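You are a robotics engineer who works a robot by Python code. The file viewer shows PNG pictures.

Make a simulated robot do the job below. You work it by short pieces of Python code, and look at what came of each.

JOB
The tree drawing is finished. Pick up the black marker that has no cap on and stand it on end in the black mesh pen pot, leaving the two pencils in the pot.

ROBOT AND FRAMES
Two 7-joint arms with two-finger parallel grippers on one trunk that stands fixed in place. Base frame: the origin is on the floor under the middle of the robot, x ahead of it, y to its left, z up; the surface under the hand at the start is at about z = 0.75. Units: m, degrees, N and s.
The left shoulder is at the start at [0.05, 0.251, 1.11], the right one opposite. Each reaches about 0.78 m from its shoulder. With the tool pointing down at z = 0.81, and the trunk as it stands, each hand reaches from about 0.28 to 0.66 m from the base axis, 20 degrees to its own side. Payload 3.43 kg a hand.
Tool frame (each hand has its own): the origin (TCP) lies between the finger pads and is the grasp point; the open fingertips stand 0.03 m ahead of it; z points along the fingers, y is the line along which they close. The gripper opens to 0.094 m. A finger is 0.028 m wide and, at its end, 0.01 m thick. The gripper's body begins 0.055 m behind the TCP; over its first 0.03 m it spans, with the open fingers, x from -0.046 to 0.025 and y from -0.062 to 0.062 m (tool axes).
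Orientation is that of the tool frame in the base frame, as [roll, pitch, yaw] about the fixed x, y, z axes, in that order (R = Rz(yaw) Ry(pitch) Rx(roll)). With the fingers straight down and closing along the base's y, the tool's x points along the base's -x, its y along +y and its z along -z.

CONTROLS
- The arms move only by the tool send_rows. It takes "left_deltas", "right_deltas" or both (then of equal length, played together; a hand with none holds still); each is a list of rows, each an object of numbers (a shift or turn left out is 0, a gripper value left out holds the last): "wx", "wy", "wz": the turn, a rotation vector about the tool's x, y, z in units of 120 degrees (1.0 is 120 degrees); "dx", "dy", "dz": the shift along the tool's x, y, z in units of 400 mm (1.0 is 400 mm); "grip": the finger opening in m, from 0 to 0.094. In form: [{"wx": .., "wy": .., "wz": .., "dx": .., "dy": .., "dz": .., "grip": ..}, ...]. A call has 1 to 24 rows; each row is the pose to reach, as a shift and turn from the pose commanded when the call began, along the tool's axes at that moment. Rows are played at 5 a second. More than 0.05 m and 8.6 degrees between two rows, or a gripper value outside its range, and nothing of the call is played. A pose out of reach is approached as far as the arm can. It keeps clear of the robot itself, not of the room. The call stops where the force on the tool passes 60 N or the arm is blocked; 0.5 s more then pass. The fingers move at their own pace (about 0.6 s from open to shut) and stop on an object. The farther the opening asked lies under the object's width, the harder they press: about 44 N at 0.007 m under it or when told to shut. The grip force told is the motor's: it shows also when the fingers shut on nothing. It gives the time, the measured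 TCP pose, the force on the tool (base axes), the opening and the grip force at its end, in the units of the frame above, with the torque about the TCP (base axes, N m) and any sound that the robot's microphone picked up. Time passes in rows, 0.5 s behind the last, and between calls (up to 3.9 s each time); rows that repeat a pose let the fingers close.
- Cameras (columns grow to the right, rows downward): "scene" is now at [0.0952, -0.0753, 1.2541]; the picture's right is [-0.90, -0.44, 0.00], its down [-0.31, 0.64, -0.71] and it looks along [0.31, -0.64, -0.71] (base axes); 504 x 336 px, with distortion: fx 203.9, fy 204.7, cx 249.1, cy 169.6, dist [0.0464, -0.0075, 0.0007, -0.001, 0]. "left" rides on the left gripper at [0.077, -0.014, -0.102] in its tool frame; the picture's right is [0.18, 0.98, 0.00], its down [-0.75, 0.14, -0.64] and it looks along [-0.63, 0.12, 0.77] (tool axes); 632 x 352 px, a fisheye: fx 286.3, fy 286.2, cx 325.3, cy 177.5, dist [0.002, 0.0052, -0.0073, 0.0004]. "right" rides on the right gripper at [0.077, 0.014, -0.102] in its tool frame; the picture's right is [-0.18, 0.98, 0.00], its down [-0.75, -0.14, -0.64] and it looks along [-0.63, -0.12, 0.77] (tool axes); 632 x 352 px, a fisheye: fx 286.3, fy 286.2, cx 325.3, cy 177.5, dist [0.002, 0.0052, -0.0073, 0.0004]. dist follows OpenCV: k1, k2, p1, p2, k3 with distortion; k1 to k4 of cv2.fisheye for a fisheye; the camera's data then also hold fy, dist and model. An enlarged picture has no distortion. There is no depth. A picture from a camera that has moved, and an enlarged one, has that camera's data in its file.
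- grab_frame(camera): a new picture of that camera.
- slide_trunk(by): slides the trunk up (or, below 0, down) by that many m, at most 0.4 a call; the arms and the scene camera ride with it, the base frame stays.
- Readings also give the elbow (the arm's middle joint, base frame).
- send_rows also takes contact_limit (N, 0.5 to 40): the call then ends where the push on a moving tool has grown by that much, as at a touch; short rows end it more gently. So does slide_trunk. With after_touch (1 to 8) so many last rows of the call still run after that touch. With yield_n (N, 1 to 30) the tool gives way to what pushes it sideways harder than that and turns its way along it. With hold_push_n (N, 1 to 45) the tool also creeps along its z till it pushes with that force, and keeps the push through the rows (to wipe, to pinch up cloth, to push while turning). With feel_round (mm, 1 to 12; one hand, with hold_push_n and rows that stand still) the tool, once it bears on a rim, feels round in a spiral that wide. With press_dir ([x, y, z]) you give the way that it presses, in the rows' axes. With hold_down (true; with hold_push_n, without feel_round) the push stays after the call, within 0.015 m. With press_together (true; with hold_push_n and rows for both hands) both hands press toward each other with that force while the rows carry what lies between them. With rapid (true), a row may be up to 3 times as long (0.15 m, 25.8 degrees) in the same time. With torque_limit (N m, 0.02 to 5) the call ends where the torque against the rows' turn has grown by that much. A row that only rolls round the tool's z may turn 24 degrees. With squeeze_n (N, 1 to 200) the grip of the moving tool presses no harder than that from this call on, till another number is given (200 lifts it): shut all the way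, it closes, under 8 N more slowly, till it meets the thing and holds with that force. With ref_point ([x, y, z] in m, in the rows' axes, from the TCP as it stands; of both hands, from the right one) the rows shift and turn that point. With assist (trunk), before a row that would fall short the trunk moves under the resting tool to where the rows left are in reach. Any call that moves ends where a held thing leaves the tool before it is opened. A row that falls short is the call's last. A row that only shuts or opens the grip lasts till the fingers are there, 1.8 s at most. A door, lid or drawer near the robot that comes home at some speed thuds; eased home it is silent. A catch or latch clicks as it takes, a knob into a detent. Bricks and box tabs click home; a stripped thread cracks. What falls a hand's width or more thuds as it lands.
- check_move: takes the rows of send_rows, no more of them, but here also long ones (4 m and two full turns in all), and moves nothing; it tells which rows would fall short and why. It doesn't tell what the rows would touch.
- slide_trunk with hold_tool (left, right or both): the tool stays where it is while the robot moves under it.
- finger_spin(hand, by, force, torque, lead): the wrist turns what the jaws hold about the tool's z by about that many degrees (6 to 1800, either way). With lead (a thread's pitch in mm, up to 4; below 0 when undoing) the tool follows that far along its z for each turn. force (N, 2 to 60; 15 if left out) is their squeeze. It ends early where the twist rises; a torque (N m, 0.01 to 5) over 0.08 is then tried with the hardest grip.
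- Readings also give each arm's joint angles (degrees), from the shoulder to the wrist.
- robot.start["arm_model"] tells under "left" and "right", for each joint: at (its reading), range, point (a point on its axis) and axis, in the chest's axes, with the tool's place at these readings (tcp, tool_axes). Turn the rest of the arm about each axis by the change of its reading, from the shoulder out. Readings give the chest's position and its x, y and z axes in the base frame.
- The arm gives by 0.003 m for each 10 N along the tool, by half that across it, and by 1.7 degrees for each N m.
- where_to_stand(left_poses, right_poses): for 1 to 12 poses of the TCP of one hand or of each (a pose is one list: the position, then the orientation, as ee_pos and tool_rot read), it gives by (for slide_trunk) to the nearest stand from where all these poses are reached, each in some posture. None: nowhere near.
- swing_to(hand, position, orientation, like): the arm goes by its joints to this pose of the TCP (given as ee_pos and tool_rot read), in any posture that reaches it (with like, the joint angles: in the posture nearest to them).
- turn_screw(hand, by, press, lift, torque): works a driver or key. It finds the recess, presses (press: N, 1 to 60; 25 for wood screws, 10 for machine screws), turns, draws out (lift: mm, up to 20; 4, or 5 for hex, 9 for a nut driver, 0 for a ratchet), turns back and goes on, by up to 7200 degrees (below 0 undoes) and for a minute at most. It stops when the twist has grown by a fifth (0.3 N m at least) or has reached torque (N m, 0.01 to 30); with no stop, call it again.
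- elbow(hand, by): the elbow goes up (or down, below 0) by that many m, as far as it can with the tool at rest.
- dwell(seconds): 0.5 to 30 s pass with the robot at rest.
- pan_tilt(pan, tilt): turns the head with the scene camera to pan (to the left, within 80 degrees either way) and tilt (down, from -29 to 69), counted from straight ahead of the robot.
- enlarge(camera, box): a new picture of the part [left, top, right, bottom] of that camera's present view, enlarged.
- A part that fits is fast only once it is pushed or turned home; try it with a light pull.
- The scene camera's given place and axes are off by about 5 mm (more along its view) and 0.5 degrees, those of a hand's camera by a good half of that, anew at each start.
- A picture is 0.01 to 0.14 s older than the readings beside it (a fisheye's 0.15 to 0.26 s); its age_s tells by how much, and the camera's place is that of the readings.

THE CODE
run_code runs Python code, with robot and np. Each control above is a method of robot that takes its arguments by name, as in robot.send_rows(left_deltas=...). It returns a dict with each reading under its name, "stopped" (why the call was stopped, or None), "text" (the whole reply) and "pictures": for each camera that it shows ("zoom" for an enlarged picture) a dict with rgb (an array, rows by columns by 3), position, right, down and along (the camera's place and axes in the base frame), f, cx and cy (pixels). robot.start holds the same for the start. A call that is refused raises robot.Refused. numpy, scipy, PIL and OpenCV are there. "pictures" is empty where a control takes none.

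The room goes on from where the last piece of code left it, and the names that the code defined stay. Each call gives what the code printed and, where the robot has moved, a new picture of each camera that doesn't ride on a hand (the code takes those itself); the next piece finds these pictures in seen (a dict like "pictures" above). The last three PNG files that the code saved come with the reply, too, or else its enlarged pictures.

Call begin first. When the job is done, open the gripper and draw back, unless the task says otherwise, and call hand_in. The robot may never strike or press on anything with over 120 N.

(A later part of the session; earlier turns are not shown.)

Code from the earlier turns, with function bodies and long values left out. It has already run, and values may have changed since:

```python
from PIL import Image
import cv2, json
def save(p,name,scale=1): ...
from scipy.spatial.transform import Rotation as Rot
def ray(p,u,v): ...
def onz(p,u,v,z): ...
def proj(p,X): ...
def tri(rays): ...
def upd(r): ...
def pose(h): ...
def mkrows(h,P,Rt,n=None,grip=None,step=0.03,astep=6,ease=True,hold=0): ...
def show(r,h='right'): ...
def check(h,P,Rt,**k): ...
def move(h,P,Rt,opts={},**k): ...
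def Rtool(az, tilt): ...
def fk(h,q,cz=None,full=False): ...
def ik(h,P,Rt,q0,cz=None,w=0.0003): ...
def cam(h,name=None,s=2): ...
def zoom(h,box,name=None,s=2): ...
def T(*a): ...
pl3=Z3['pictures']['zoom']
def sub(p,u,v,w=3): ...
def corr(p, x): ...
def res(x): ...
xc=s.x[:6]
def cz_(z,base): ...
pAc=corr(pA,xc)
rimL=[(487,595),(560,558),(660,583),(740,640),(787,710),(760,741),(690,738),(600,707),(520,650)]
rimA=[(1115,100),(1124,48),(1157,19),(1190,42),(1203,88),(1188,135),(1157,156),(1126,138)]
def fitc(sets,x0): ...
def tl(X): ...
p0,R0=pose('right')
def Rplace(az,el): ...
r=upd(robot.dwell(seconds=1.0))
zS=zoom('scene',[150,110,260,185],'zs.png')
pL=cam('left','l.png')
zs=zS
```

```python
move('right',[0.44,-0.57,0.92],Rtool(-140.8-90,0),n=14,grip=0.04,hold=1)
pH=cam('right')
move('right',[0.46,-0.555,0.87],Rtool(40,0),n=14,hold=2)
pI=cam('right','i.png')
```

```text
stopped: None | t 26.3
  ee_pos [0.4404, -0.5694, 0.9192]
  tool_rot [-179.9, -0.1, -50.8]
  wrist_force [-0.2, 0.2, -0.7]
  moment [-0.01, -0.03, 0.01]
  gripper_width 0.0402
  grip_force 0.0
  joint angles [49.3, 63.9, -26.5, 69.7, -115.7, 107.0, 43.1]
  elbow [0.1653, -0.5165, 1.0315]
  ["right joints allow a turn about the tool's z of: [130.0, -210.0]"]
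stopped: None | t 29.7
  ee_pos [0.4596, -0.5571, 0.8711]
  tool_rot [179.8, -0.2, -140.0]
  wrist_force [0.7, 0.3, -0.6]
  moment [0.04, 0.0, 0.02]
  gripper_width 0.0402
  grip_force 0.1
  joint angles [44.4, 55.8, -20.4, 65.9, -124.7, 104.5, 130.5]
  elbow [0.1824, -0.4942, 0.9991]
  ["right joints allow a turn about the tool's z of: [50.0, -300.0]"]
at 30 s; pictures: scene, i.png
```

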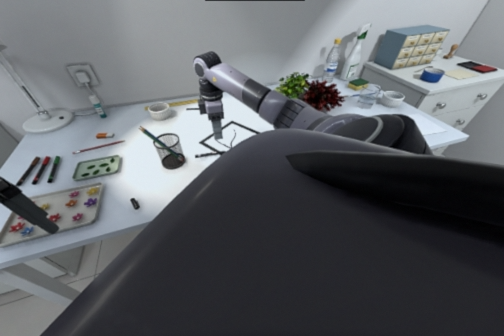

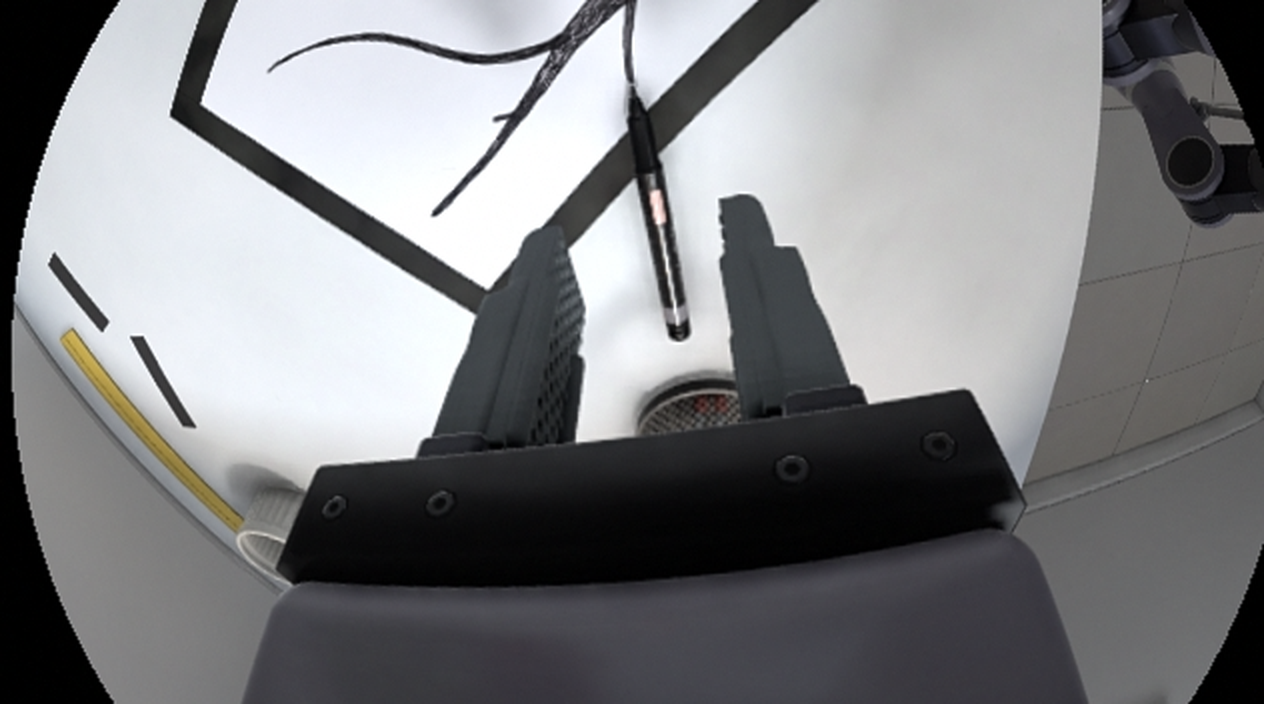

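```python
zI=zoom('right',[255,30,405,180],'zi.png'); zIc=cz_(zI,pI)
```

```text
at 30 s; pictures: zi.png
```

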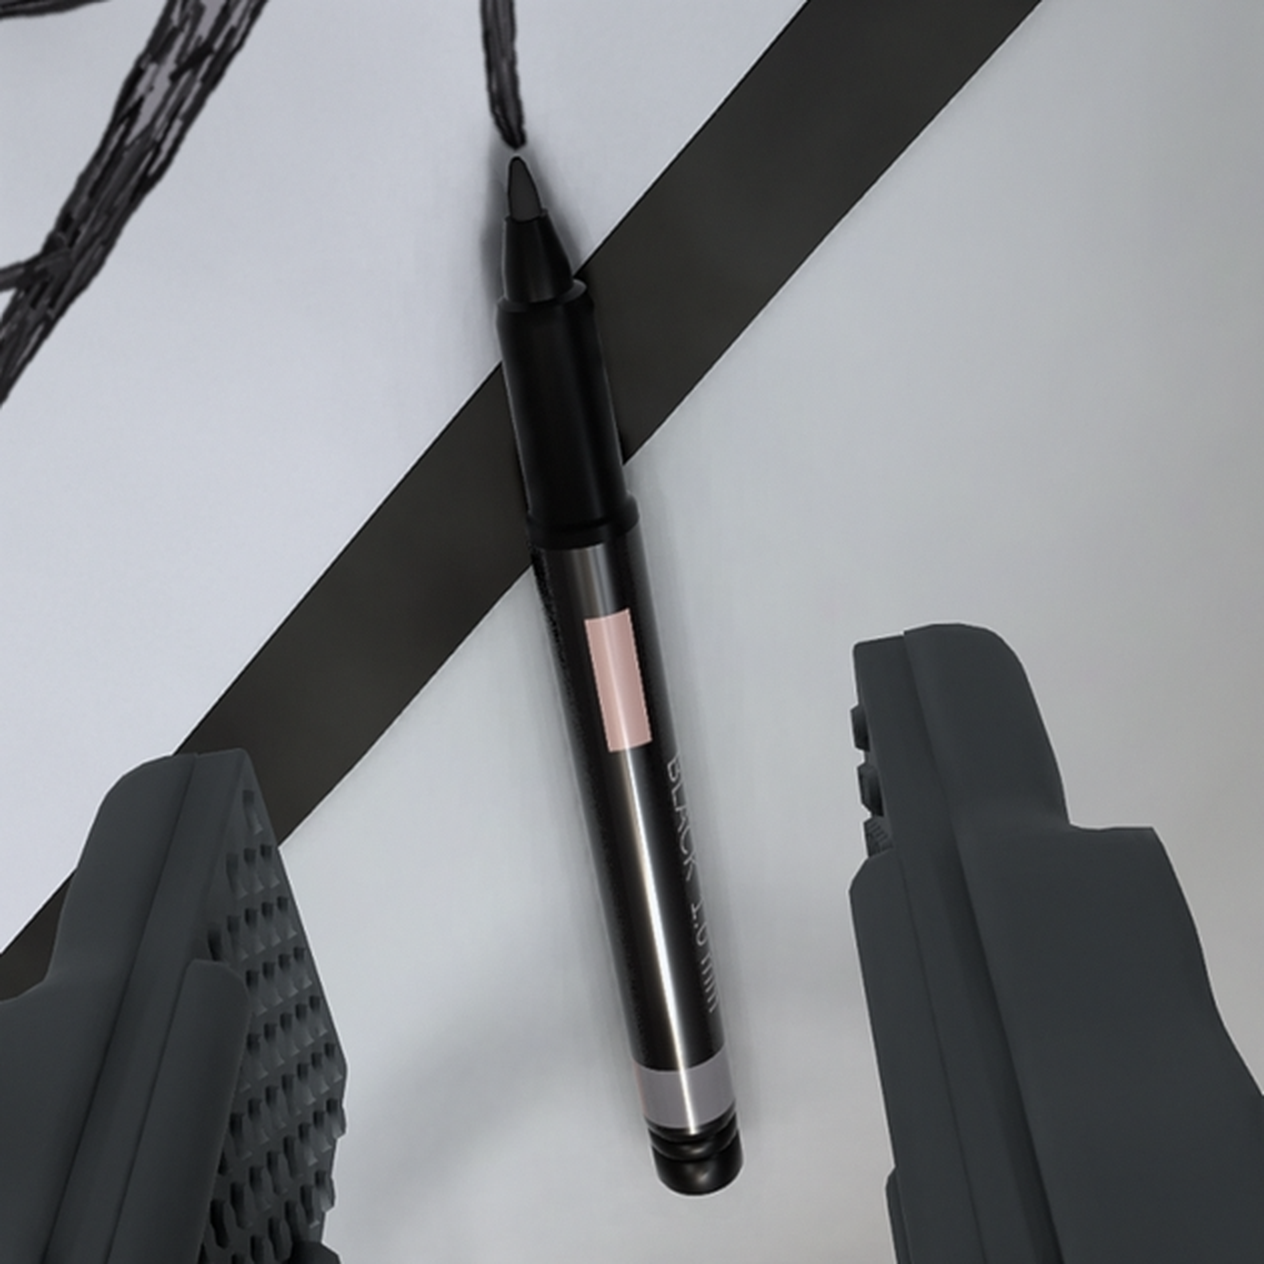

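```python
M={}
for nm,uv in [('tip',(517,157)),('shoulder',(582,515)),('band',(688,1085)),('rear',(700,1172))]:
    M[nm]=onz(zIc,uv[0]/2,uv[1]/2,0.7565); print(nm,M[nm])
d=M['tip']-M['rear']; azm=np.degrees(np.arctan2(d[1],d[0])); u=d/np.linalg.norm(d); print(azm,np.linalg.norm(d),np.linalg.norm(M['shoulder']-M['rear']))
G=M['shoulder']-0.011*u; Rg=Rtool(azm+180,0); print(G)
move('right',[G[0],G[1],0.80],Rg,grip=0.03,step=0.015,hold=2)
pJ=cam('right'); zJ=zoom('right',[240,60,420,240],'zj.png'); zJc=cz_(zJ,pJ)
```

```text
tip [ 0.439  -0.5748  0.7565]
shoulder [ 0.4654 -0.553   0.7565]
band [ 0.5217 -0.5061  0.7565]
rear [ 0.5328 -0.4976  0.7565]
-140.55700681261044 0.12146180537409351 0.08724598406359133
[ 0.4739 -0.546   0.7565]
stopped: None | t 32.0
  ee_pos [0.4732, -0.5446, 0.7993]
  tool_rot [-179.8, 0.1, -140.5]
  wrist_force [0.9, 0.8, -0.6]
  moment [-0.03, -0.01, 0.0]
  gripper_width 0.0301
  grip_force 0.0
  joint angles [41.4, 50.7, -23.1, 59.2, -127.4, 94.6, 129.9]
  elbow [0.1931, -0.4797, 0.9744]
  ["right joints allow a turn about the tool's z of: [50.0, -300.0]"]
at 32 s; pictures: scene, zj.png
```

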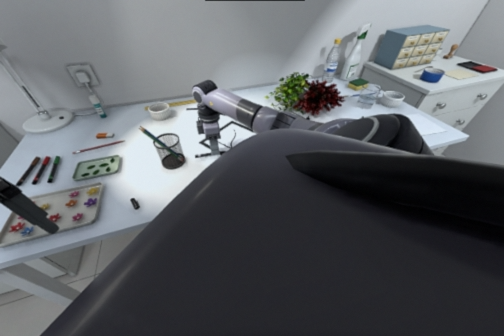

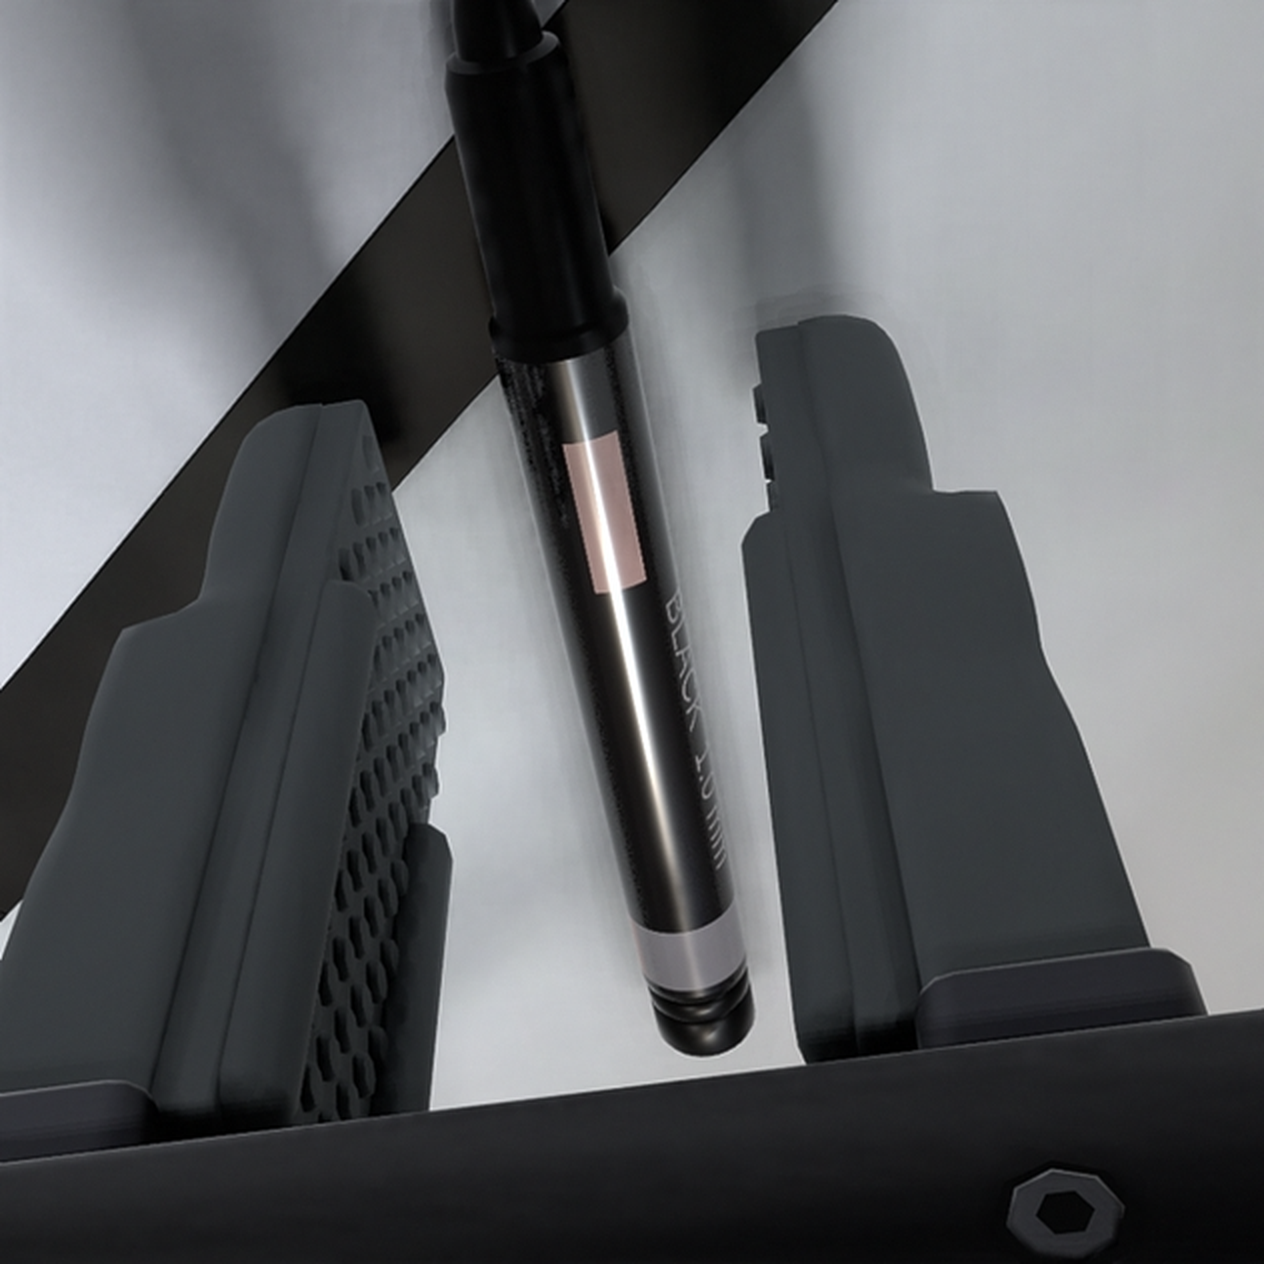

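```python
p0,R0=pose('right')
for nm,uv in [('necktop',(503,58)),('shoulder',(559,318)),('band',(690,945)),('rear',(706,1025))]:
    X=onz(zJc,uv[0]/2,uv[1]/2,0.7562); print(nm,X,tl(X))
S=onz(zJc,559/2,318/2,0.7562); G=S-0.012*u
move('right',[G[0],G[1],0.788],Rg,n=4,hold=1)
r=move('right',[G[0],G[1],0.776],Rg,n=14,ease=False,opts=dict(contact_limit=3))
r=upd(robot.dwell(seconds=0.5)); print(r['right_mean force'],r['right_ee_pos'])
pK=cam('right'); zK=zoom('right',[240,60,420,240],'zk.png'); zKc=cz_(zK,pK)
```

```text
necktop [ 0.4484 -0.5669  0.7562] [ 0.0334 -0.0013  0.043 ]
shoulder [ 0.4648 -0.5533  0.7562] [ 0.0121 -0.0012  0.0431]
band [ 0.5217 -0.5066  0.7562] [-0.0615 -0.0014  0.0432]
rear [ 0.5316 -0.4986  0.7562] [-0.0742 -0.0015  0.0432]
stopped: None | t 33.1
  ee_pos [0.4741, -0.5471, 0.7877]
  tool_rot [-179.9, 0.1, -140.5]
  wrist_force [-0.9, 0.4, 0.1]
  moment [-0.03, 0.02, 0.01]
  gripper_width 0.0301
  grip_force 0.2
  joint angles [41.2, 49.9, -23.5, 57.4, -127.7, 93.0, 129.1]
  elbow [0.1929, -0.4737, 0.9734]
  ["right joints allow a turn about the tool's z of: [50.0, -300.0]"]
stopped: stopped in row 12 (right hand): the force on the tool changed by as much as was asked; the commanded pose now lies on the row's line, as far along as the tool got | t 36.0
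  ee_pos [0.4744, -0.5462, 0.7805]
  tool_rot [-179.9, 0.1, -140.5]
  wrist_force [0.6, 0.0, 1.4]
  moment [-0.01, -0.01, -0.02]
  gripper_width 0.0301
  grip_force 0.1
  joint angles [40.8, 49.6, -23.7, 56.9, -127.8, 92.0, 129.1]
  elbow [0.1952, -0.4729, 0.9709]
  ["right joints allow a turn about the tool's z of: [50.0, -300.0]", "stopped in row 12 (right hand): the force on the tool changed by as much as was asked; the commanded pose now lies on the row's line, as far along as the tool got"]
[-0.15, 0.23, 0.59] [0.4744, -0.5462, 0.7805]
at 37 s; pictures: scene, zk.png
```

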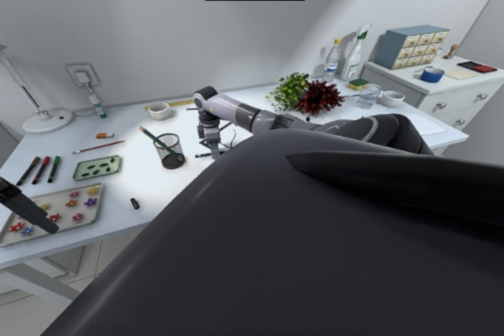

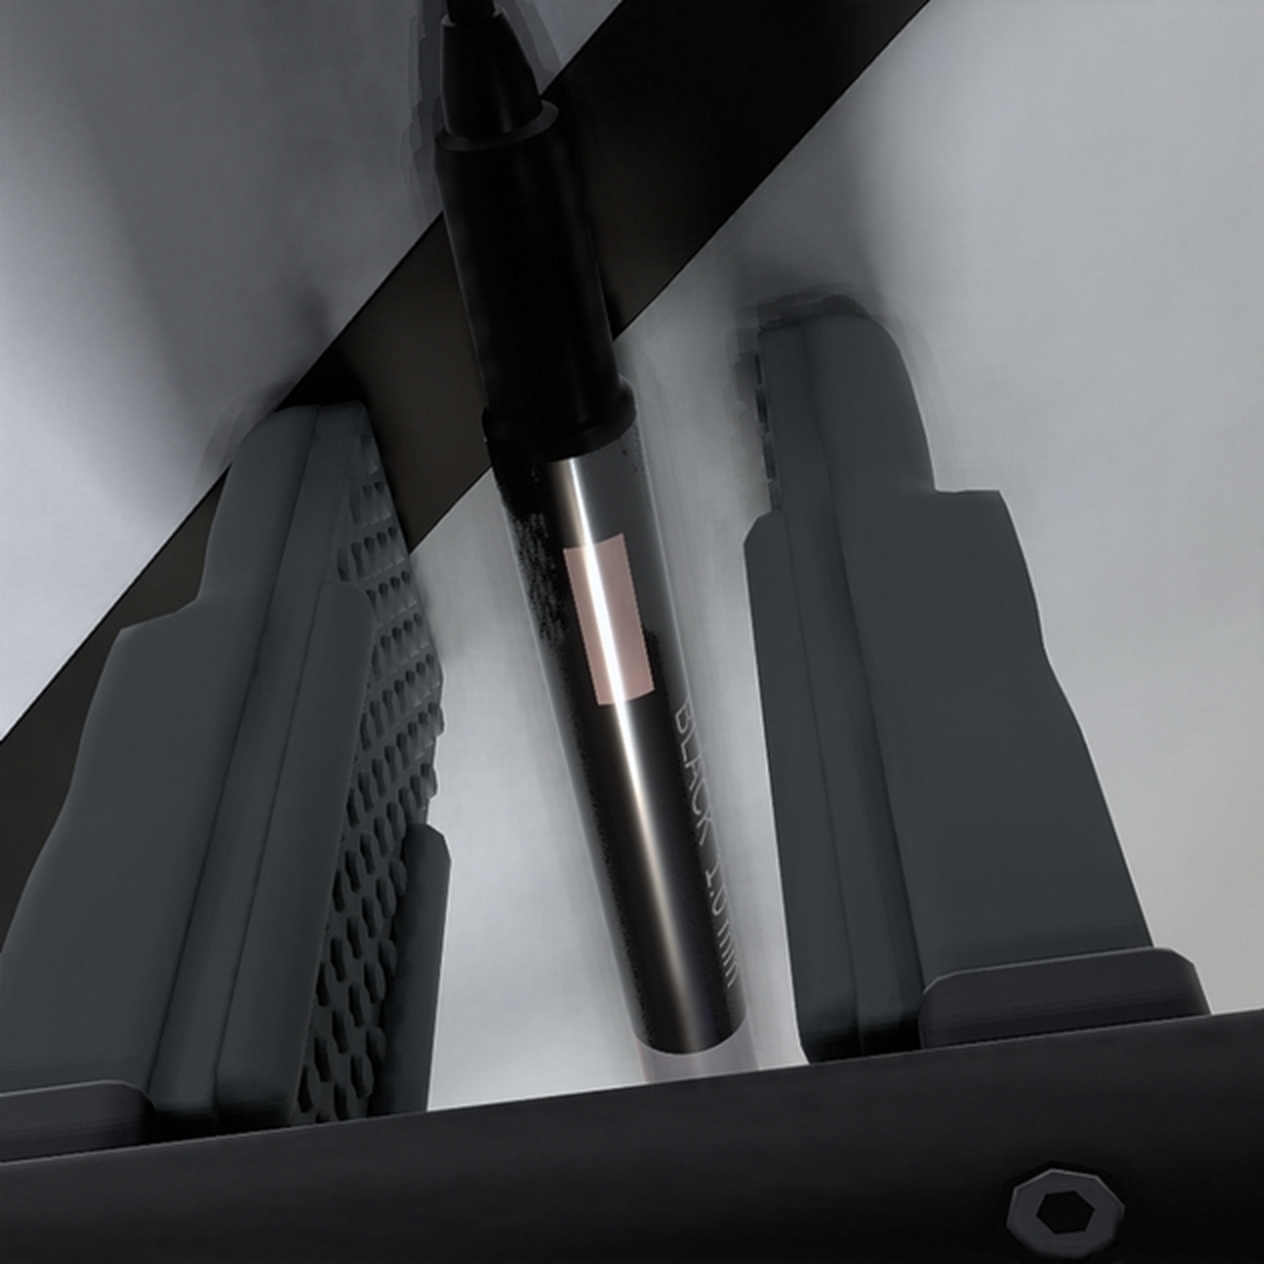

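```python
rows=[{'dz':-0.001/0.4}]+[{'dz':-0.001/0.4,'grip':0.017}]*3+[{'dz':0.0,'grip':0.017}]*2+[{'dz':0.0,'grip':0.0}]*6
r=upd(robot.send_rows(right_deltas=rows,squeeze_n=32)); show(r)
z1=zoom('right',[240,30,420,210],'z1.png',1)
rows=[{'dz':-0.003*i/0.4} for i in range(1,6)]
r=upd(robot.send_rows(right_deltas=rows)); show(r)
for i in range(3):
    r=upd(robot.dwell(seconds=2)); print(r['stopped'],r['right_gripper_width'],r['right_grip_force'],r['right_mean force'])
z2=zoom('right',[240,30,420,210],'z2.png',1)
Image.fromarray(np.hstack([z1['rgb'],z2['rgb']]).astype('uint8')).save('z12.png')
import os; os.remove('z1.png'); os.remove('z2.png')
zS=zoom('scene',[170,115,245,165],'zs.png',2)
```

```text
stopped: None | t 40.4
  ee_pos [0.4744, -0.5459, 0.7808]
  tool_rot [179.6, 0.1, -140.5]
  wrist_force [-0.3, -0.6, 1.7]
  moment [0.11, -0.08, 0.05]
  gripper_width 0.0108
  grip_force 25.7
  joint angles [41.1, 49.4, -23.8, 56.3, -127.6, 92.3, 128.8]
  elbow [0.1949, -0.4728, 0.9745]
  ["right joints allow a turn about the tool's z of: [50.0, -300.0]"]
stopped: None | t 41.7
  ee_pos [0.4738, -0.5457, 0.7966]
  tool_rot [179.7, -0.1, -140.6]
  wrist_force [-0.2, -0.6, -0.6]
  moment [-0.05, 0.0, 0.02]
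  gripper_width 0.0108
  grip_force 26.3
  joint angles [42.0, 50.3, -23.7, 57.9, -127.3, 94.4, 129.5]
  elbow [0.1945, -0.4743, 0.9761]
  ["right joints allow a turn about the tool's z of: [50.0, -300.0]"]
None 0.0108 26.0 [-0.08, 0.08, -0.2]
None 0.0108 25.7 [0.04, 0.09, -0.1]
None 0.0108 25.9 [0.01, -0.08, -0.1]
at 48 s; pictures: scene, z12.png, zs.png
```

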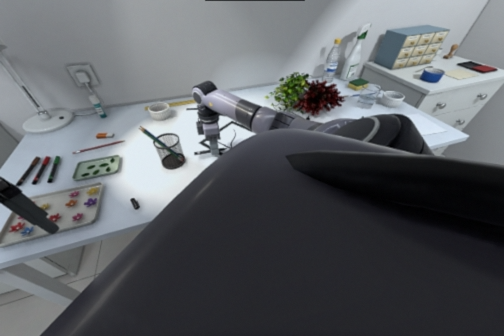

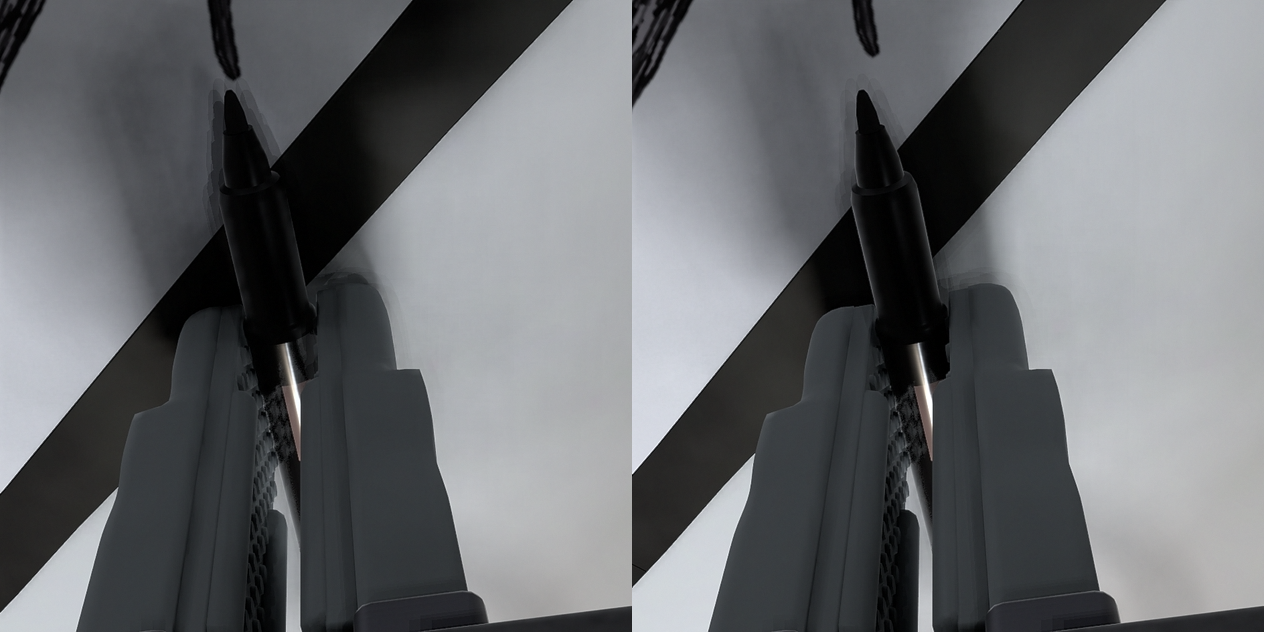

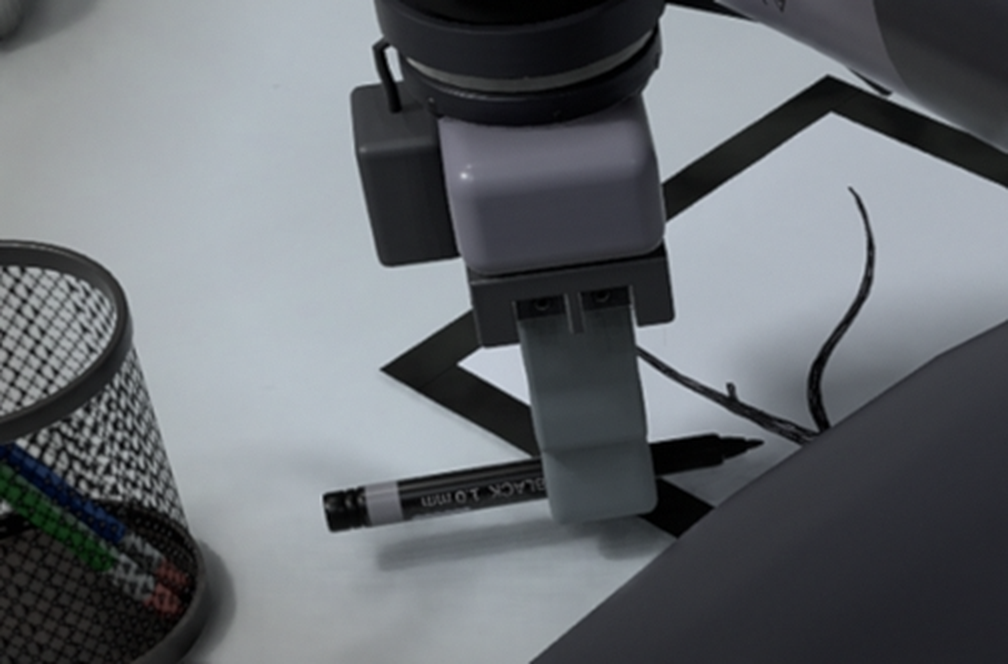

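```python
def held(r): return r['stopped'] is None and r['right_gripper_width']>0.009
r=move('right',[0.455,-0.56,0.825],Rtool(60,0),n=10)
if held(r): r=move('right',[0.44,-0.56,0.83],Rtool(130,0),n=16)
if held(r): r=move('right',[0.43,-0.55,0.84],Rtool(200,0),n=16,hold=1)
z3=zoom('right',[240,30,420,210])
Image.fromarray(np.hstack([z2['rgb'],z3['rgb']]).astype('uint8')).save('z12.png')
```

```text
stopped: None | t 50.1
  ee_pos [0.455, -0.5599, 0.8244]
  tool_rot [180.0, 0.0, -120.3]
  wrist_force [-0.4, 0.2, 0.6]
  moment [0.0, 0.0, 0.01]
  gripper_width 0.0108
  grip_force 25.5
  joint angles [40.3, 56.5, -24.1, 64.0, -121.9, 96.6, 110.8]
  elbow [0.1759, -0.4963, 0.9921]
  ["right joints allow a turn about the tool's z of: [80.0, -280.0]"]
stopped: None | t 53.7
  ee_pos [0.4403, -0.5598, 0.829]
  tool_rot [179.9, -0.2, -50.0]
  wrist_force [1.0, -0.1, 0.1]
  moment [-0.04, 0.0, -0.02]
  gripper_width 0.0108
  grip_force 25.4
  joint angles [39.8, 63.0, -31.0, 69.0, -113.6, 93.3, 44.2]
  elbow [0.1553, -0.5123, 1.0084]
  ["right joints allow a turn about the tool's z of: [150.0, -210.0]"]
stopped: None | t 57.3
  ee_pos [0.4306, -0.5502, 0.841]
  tool_rot [179.9, 0.1, 20.0]
  wrist_force [-0.2, -0.5, -1.0]
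  moment [0.02, 0.03, 0.02]
  gripper_width 0.0108
  grip_force 26.2
  joint angles [40.8, 67.8, -36.3, 74.8, -108.0, 91.9, -21.7]
  elbow [0.1436, -0.5236, 1.0253]
  ["right joints allow a turn about the tool's z of: [200.0, -150.0]"]
at 57 s; pictures: scene, z12.png
```

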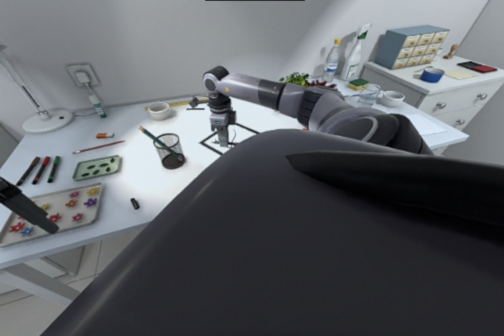

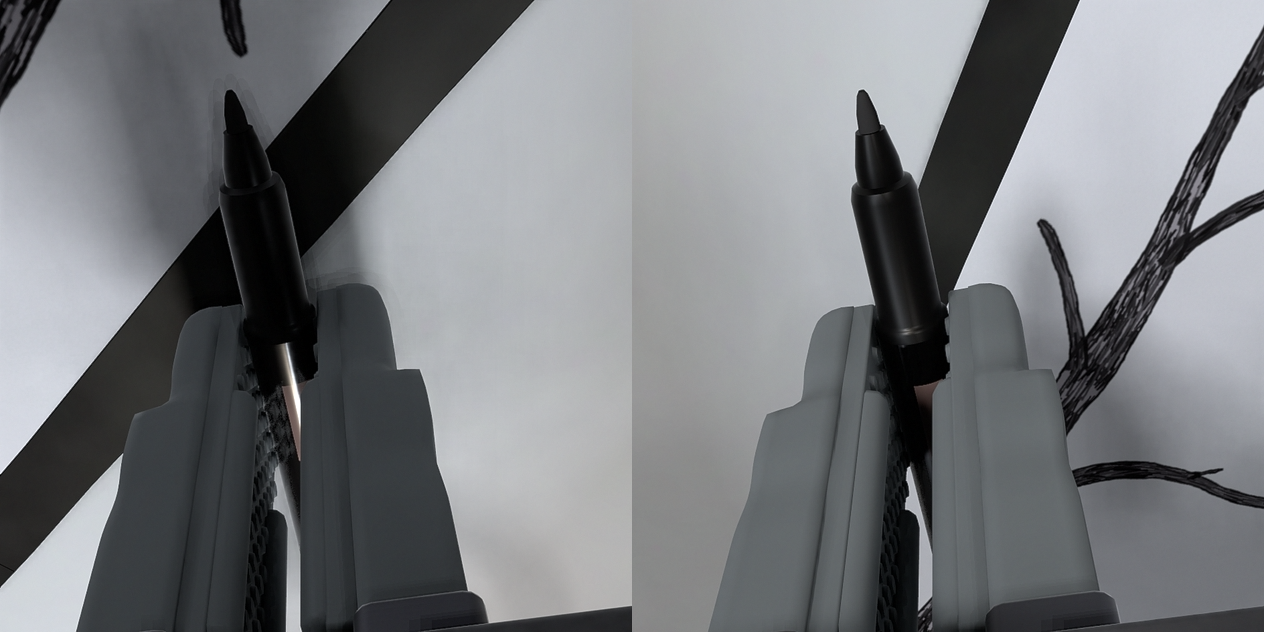

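```python
check('right',[0.46,-0.51,0.88],Rplace(20,48),n=14)
r=move('right',[0.46,-0.51,0.88],Rplace(20,48),n=14)
if held(r):
    c=check('right',[0.49,-0.47,0.91],Rplace(20,10),n=14)
    if 'every row' in c['text']: r=move('right',[0.49,-0.47,0.91],Rplace(20,10),n=14,hold=2)
pM=cam('right','m.png')
zS=zoom('scene',[125,90,260,180],'zs.png',2)
```

```text
every row is in reach
stopped: None | t 60.4
  ee_pos [0.4601, -0.5102, 0.8801]
  tool_rot [-179.7, -41.9, 19.8]
  wrist_force [0.2, -0.1, 0.5]
  moment [-0.01, -0.01, 0.0]
  gripper_width 0.0108
  grip_force 26.0
  joint angles [7.0, 92.1, -26.1, 94.0, -67.6, 32.0, -31.0]
  elbow [0.0676, -0.5481, 1.1137]
  ["right joints allow a turn about the tool's z of: [300.0, -140.0]"]
every row is in reach
stopped: None | t 63.7
  ee_pos [0.4892, -0.4682, 0.9089]
  tool_rot [179.8, -80.2, 20.3]
  wrist_force [0.0, -0.4, -0.4]
  moment [0.04, -0.02, 0.0]
  gripper_width 0.0108
  grip_force 25.9
  joint angles [33.8, 89.1, -66.3, 96.1, 56.6, 25.0, -155.6]
  elbow [0.0686, -0.5498, 1.0974]
  ["right joints allow a turn about the tool's z of: [320.0, -10.0]"]
at 64 s; pictures: scene, m.png, zs.png
```

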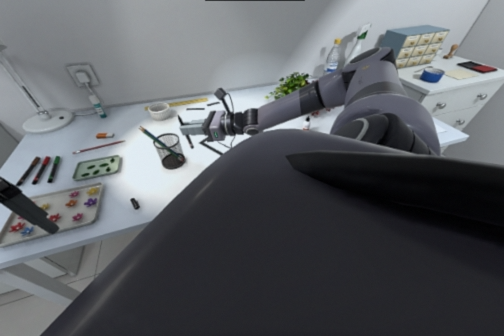

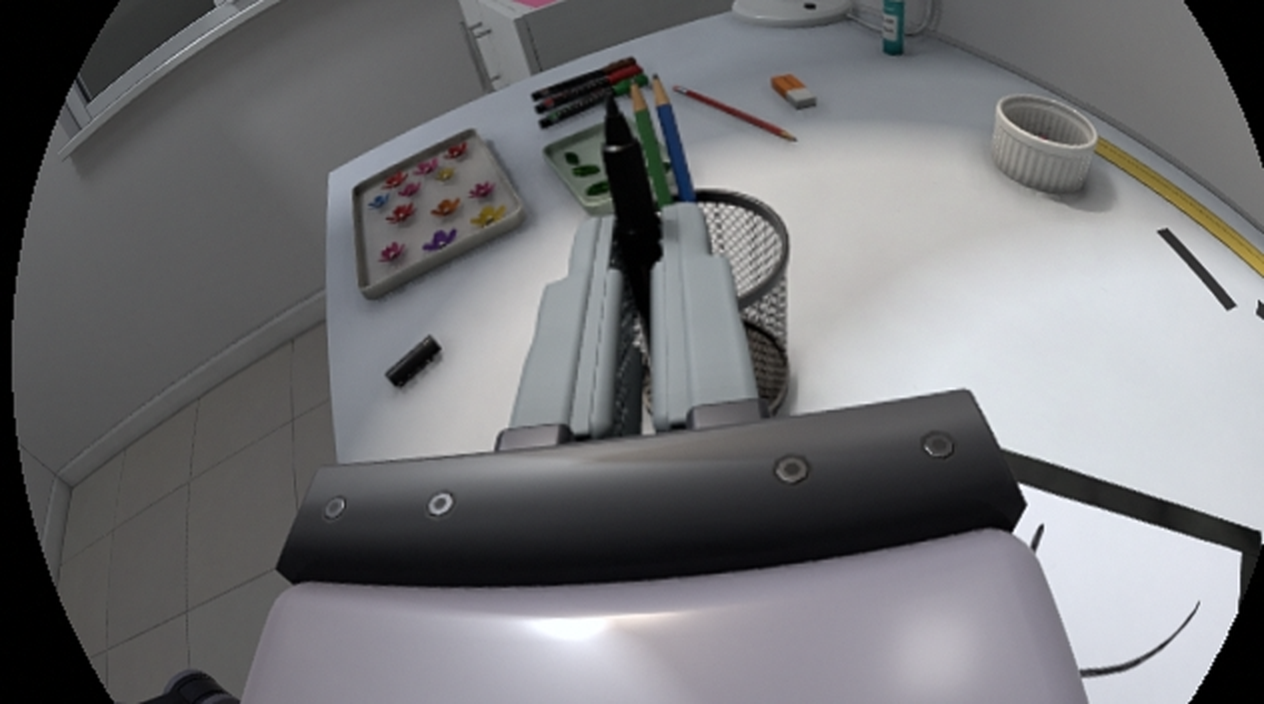

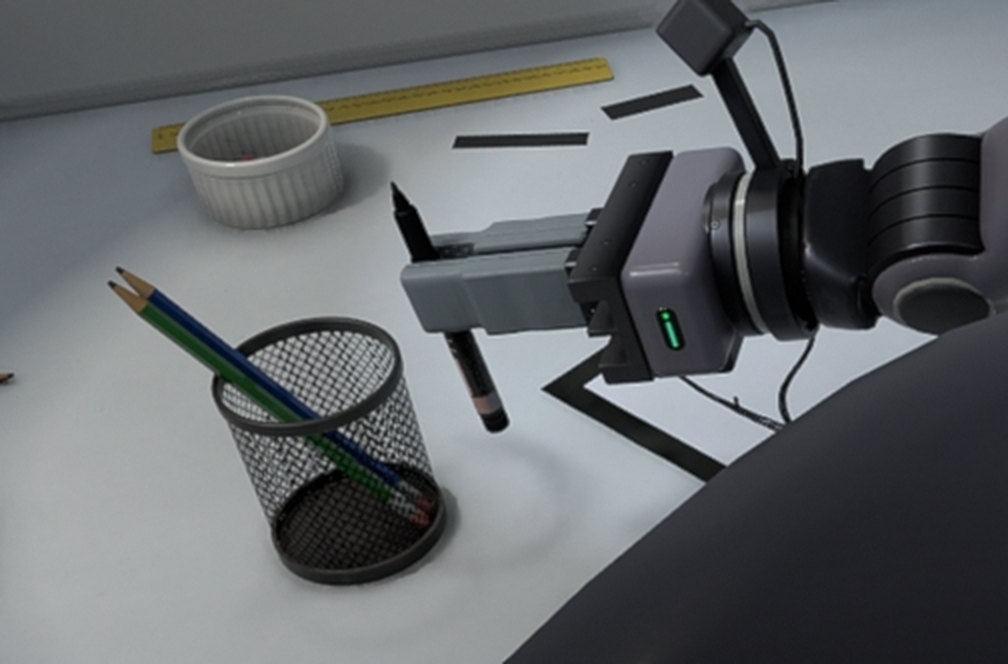

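```python
zM=zoom('right',[270,15,470,215],'zm.png'); zMc=cz_(zM,pM)
pot=np.array([0.587,-0.448,0.844])
def overlay(p,name,extra=[],s=2):
    im=np.array(Image.fromarray(p['rgb'].astype('uint8')).resize((p['rgb'].shape[1]*s,p['rgb'].shape[0]*s),Image.LANCZOS))
    for a in np.radians(np.arange(0,360,15)):
        for z in (pot[2],0.753):
            q=proj(p,[pot[0]+0.0395*np.cos(a),pot[1]+0.0395*np.sin(a),z]); cv2.circle(im,tuple(int(x) for x in q*s),3,(255,0,0),-1)
    for X in extra: cv2.circle(im,tuple(int(x) for x in proj(p,X)*s),4,(255,255,0),-1)
    Image.fromarray(im).save(name)
p0,R0=pose('right')
mk=lambda: [pose('right')[0]+pose('right')[1].apply(v) for v in ([0.046,0,0.0245],[-0.075,0,0.0245])]
overlay(zMc,'zm.png',mk()+[[0.6604,-0.4316,0.8875],[0.6546,-0.4217,0.8878]])
overlay(zS,'zs.png',mk())
zL=zoom('left',[0,60,160,220]); overlay(zL,'zl.png',mk())
```

```text
at 64 s; pictures: zm.png, zs.png, zl.png
```

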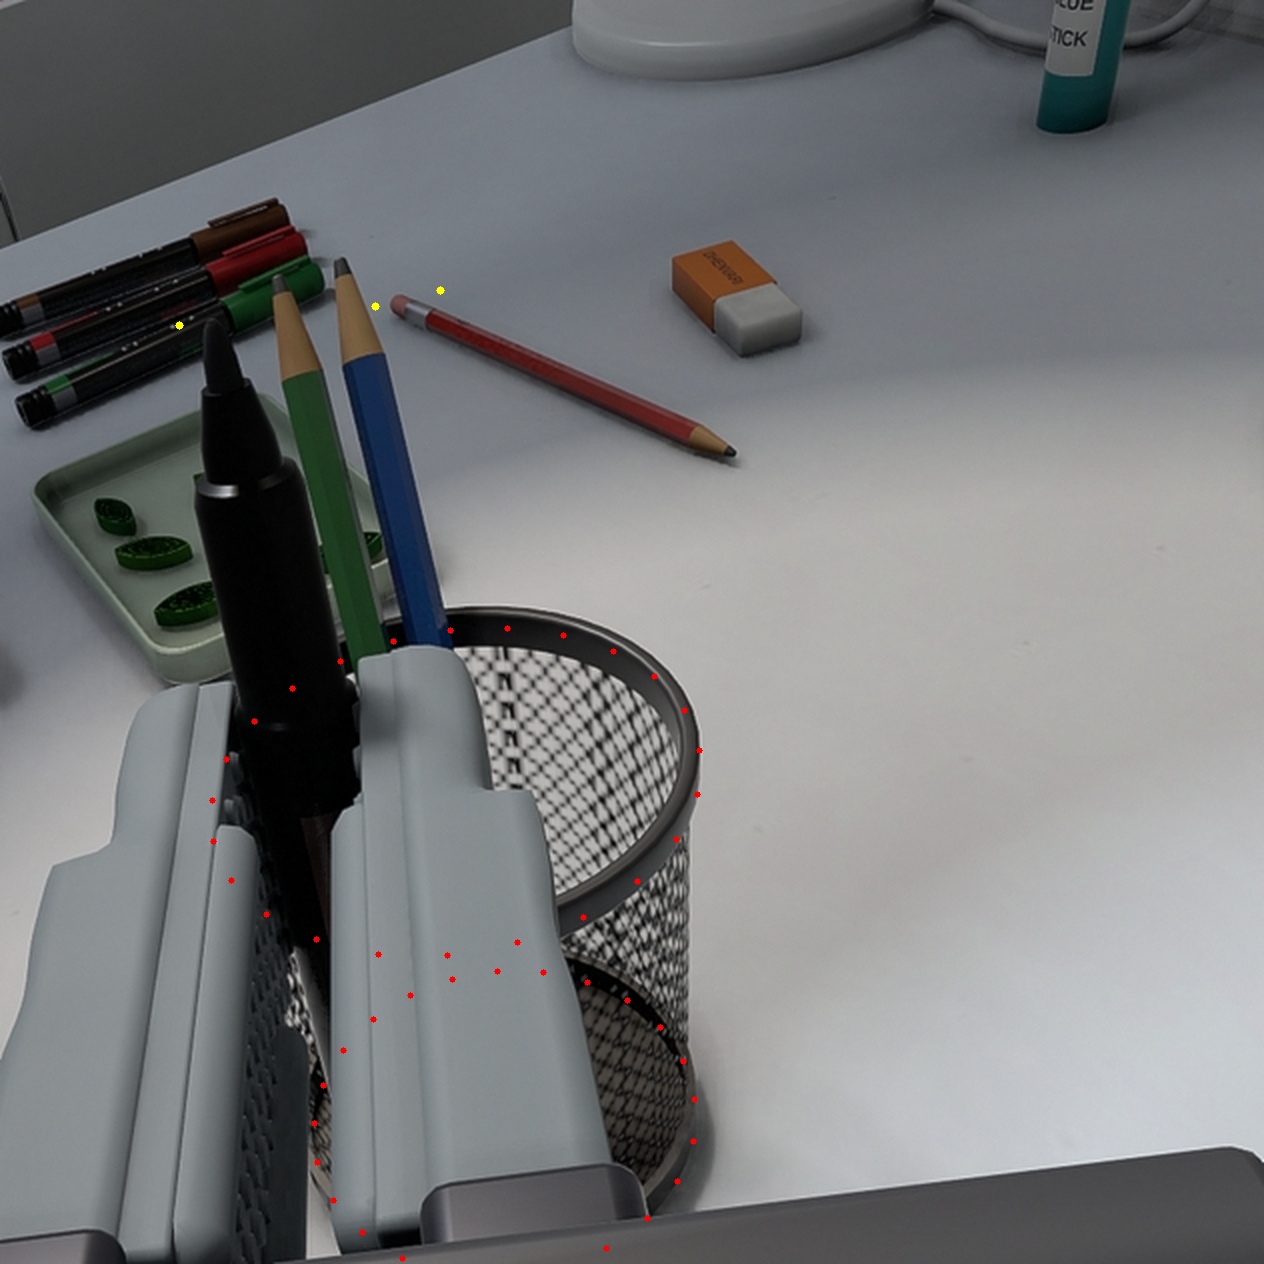

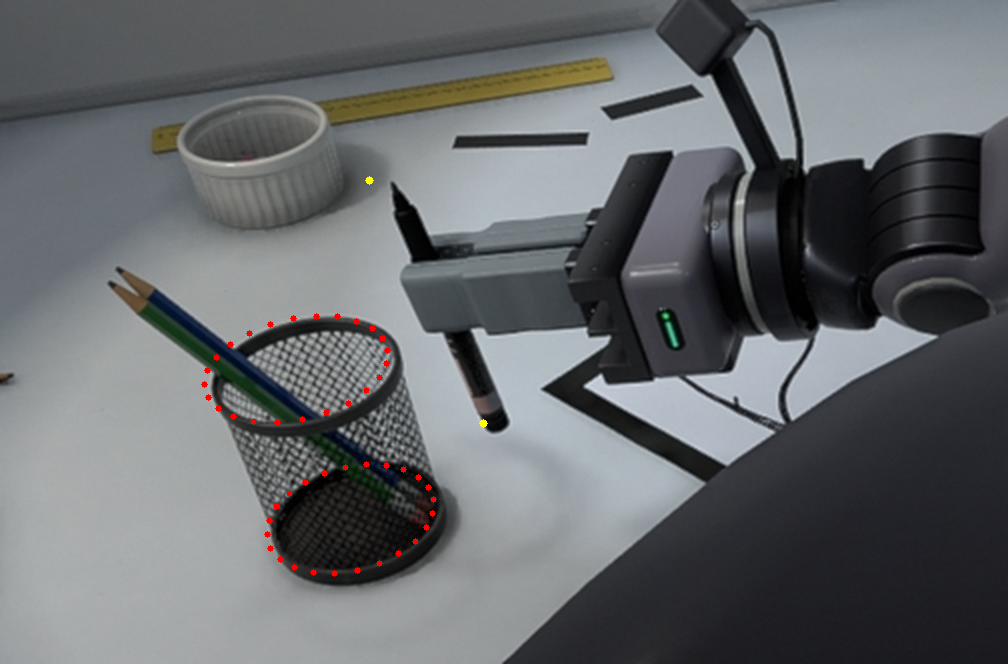

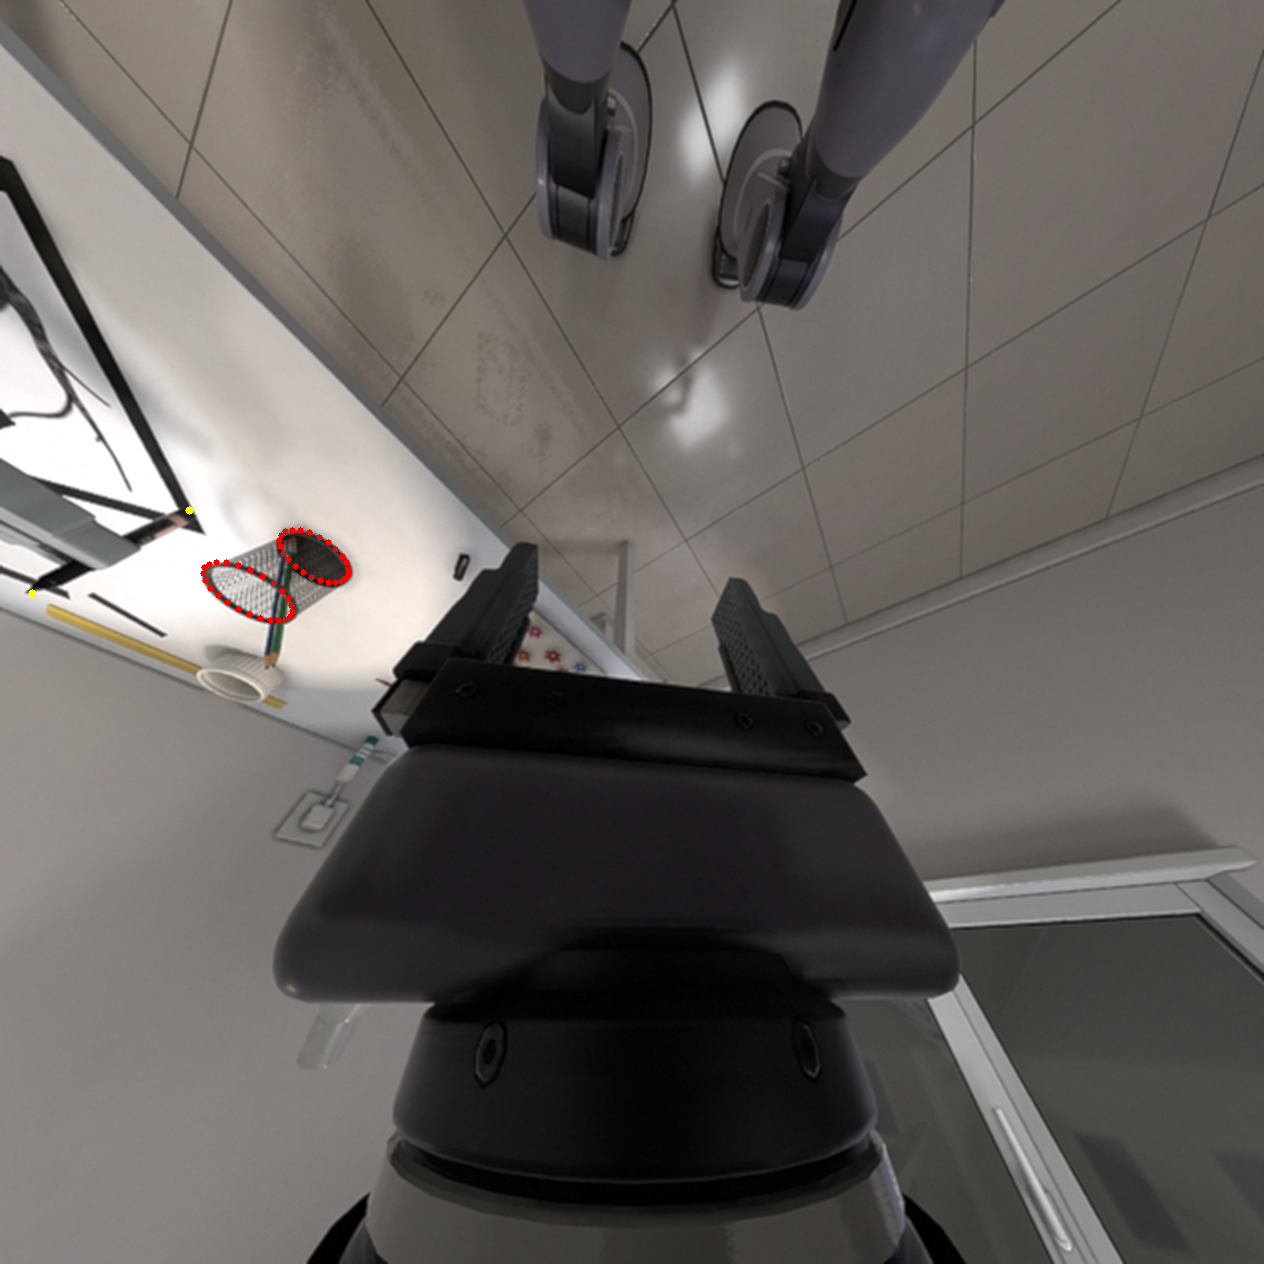

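```python
gt=T((zMc,278,275,2),(pl3,712,894,2)); bt=T((zMc,339,258,2),(pl3,691,901,2)); print(gt,bt)
pIc=corr(pI,xc); pHc=corr(pH,xc); save(pH,'h.png')
eb=onz(pIc,702/2,403/2,0.759); eg=onz(pIc,719/2,401/2,0.759); print(eb,eg, onz(pAc,1036/2,58/2,0.759),onz(pAc,1036/2,45/2,0.759))
rimM=[(450,610),(520,611),(600,630),(660,668),(688,720),(688,780),(650,850),(580,898)]
print(fitc([(pl3,rimL),(zMc,rimM),(pAc,rimA)],[.59,-.46,.83,.04]))
print(fitc([(zMc,rimM),(pAc,rimA)],[.59,-.46,.83,.04]))
for t,e in ((gt[0],eg),(bt[0],eb)):
    d=t-e; a=np.arctan2(d[1],d[0]); n=np.array([-np.sin(a),np.cos(a)]); print(np.degrees(a),(e[:2]-pot[:2])@n,np.linalg.norm(d))
```

```text
(array([ 0.6448, -0.4095,  0.8982]), array([0.0001, 0.0001])) (array([ 0.65  , -0.4186,  0.8983]), array([0.0002, 0.0002]))
[ 0.564  -0.4651  0.759 ] [ 0.5584 -0.458   0.759 ] [ 0.5584 -0.4657  0.759 ] [ 0.555  -0.4577  0.759 ]
(array([ 0.5885, -0.4468,  0.8442,  0.0398]), array([ 0.0003, -0.0016,  0.0017,  0.0003,  0.001 , -0.0004, -0.0022,
       -0.0001,  0.0007,  0.0041,  0.0032,  0.0024,  0.0014, -0.0001,
       -0.0009, -0.001 , -0.0018,  0.0006,  0.0025,  0.0013, -0.0048,
       -0.0037, -0.0018, -0.0006, -0.0005]))
(array([ 0.573 , -0.45  ,  0.8577,  0.0377]), array([ 0.002 ,  0.0021,  0.0022,  0.002 ,  0.0011,  0.0005,  0.0001,
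       -0.0012, -0.0006,  0.0024,  0.0023, -0.0031, -0.0028, -0.0024,
       -0.0022, -0.0023]))
29.297006098112742 0.0052989117528081525 0.17093439299303853
28.408215070451565 -0.004071872736595072 0.1701904025722828
at 64 s; pictures: h.png
```

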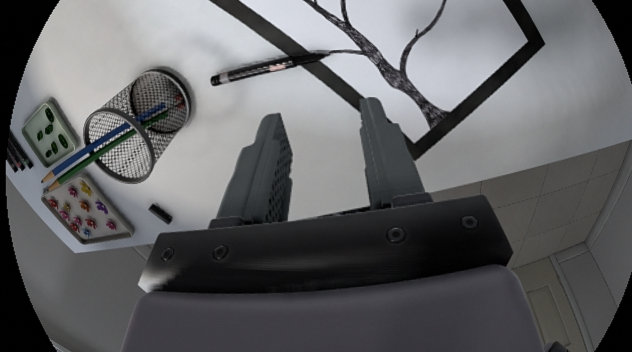

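```python
pot=np.array([0.5875,-0.4475,0.845])
azp=29; a=np.radians(azp); ea=np.array([np.cos(a),np.sin(a),0]); en=np.array([-np.sin(a),np.cos(a),0])
Rp=Rplace(azp,8)
rear_t=np.array([-0.075,0,0.0245])
def tcp_for(along,lat,zrear): 
    X=pot+along*ea+lat*en; X[2]=zrear; return X-Rp.apply(rear_t)
Pup=tcp_for(-0.006,0.021,0.868); print(Pup)
p0,R0=pose('right')
mid=np.array([0.51,-0.462,0.95])
c=check('right',mid,Rp,n=10)
if 'every row' in c['text']:
    r=move('right',mid,Rp,n=10)
    if held(r):
        c=check('right',Pup,Rp,n=8)
        if 'every row' in c['text']: r=move('right',Pup,Rp,n=8,hold=2)
pN=cam('right'); zN=zoom('right',[230,60,430,260]); overlay(cz_(zN,pN),'zn.png',mk())
zS=zoom('scene',[125,90,230,180],'zs.png',2)
zL=zoom('left',[25,90,145,210],'zl.png',2)
```

```text
[ 0.56   -0.4387  0.9457]
every row is in reach
stopped: None | t 66.2
  ee_pos [0.5098, -0.4628, 0.9511]
  tool_rot [179.4, -81.9, 29.8]
  wrist_force [0.2, -0.3, 0.0]
  moment [0.0, -0.02, 0.01]
  gripper_width 0.0108
  grip_force 26.0
  joint angles [40.4, 86.7, -63.3, 89.6, 23.5, 29.4, -123.3]
  elbow [0.0807, -0.5481, 1.089]
  ["right joints allow a turn about the tool's z of: [290.0, -50.0]"]
every row is in reach
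stopped: None | t 68.3
  ee_pos [0.5612, -0.4394, 0.9458]
  tool_rot [-179.9, -81.9, 28.6]
  wrist_force [0.1, 1.1, -1.0]
  moment [0.02, -0.02, -0.01]
  gripper_width 0.0108
  grip_force 25.6
  joint angles [47.4, 76.5, -64.3, 83.2, 11.0, 24.2, -113.6]
  elbow [0.1217, -0.5334, 1.0598]
  ["right joints allow a turn about the tool's z of: [310.0, -110.0]"]
at 68 s; pictures: scene, zn.png, zs.png, zl.png
```

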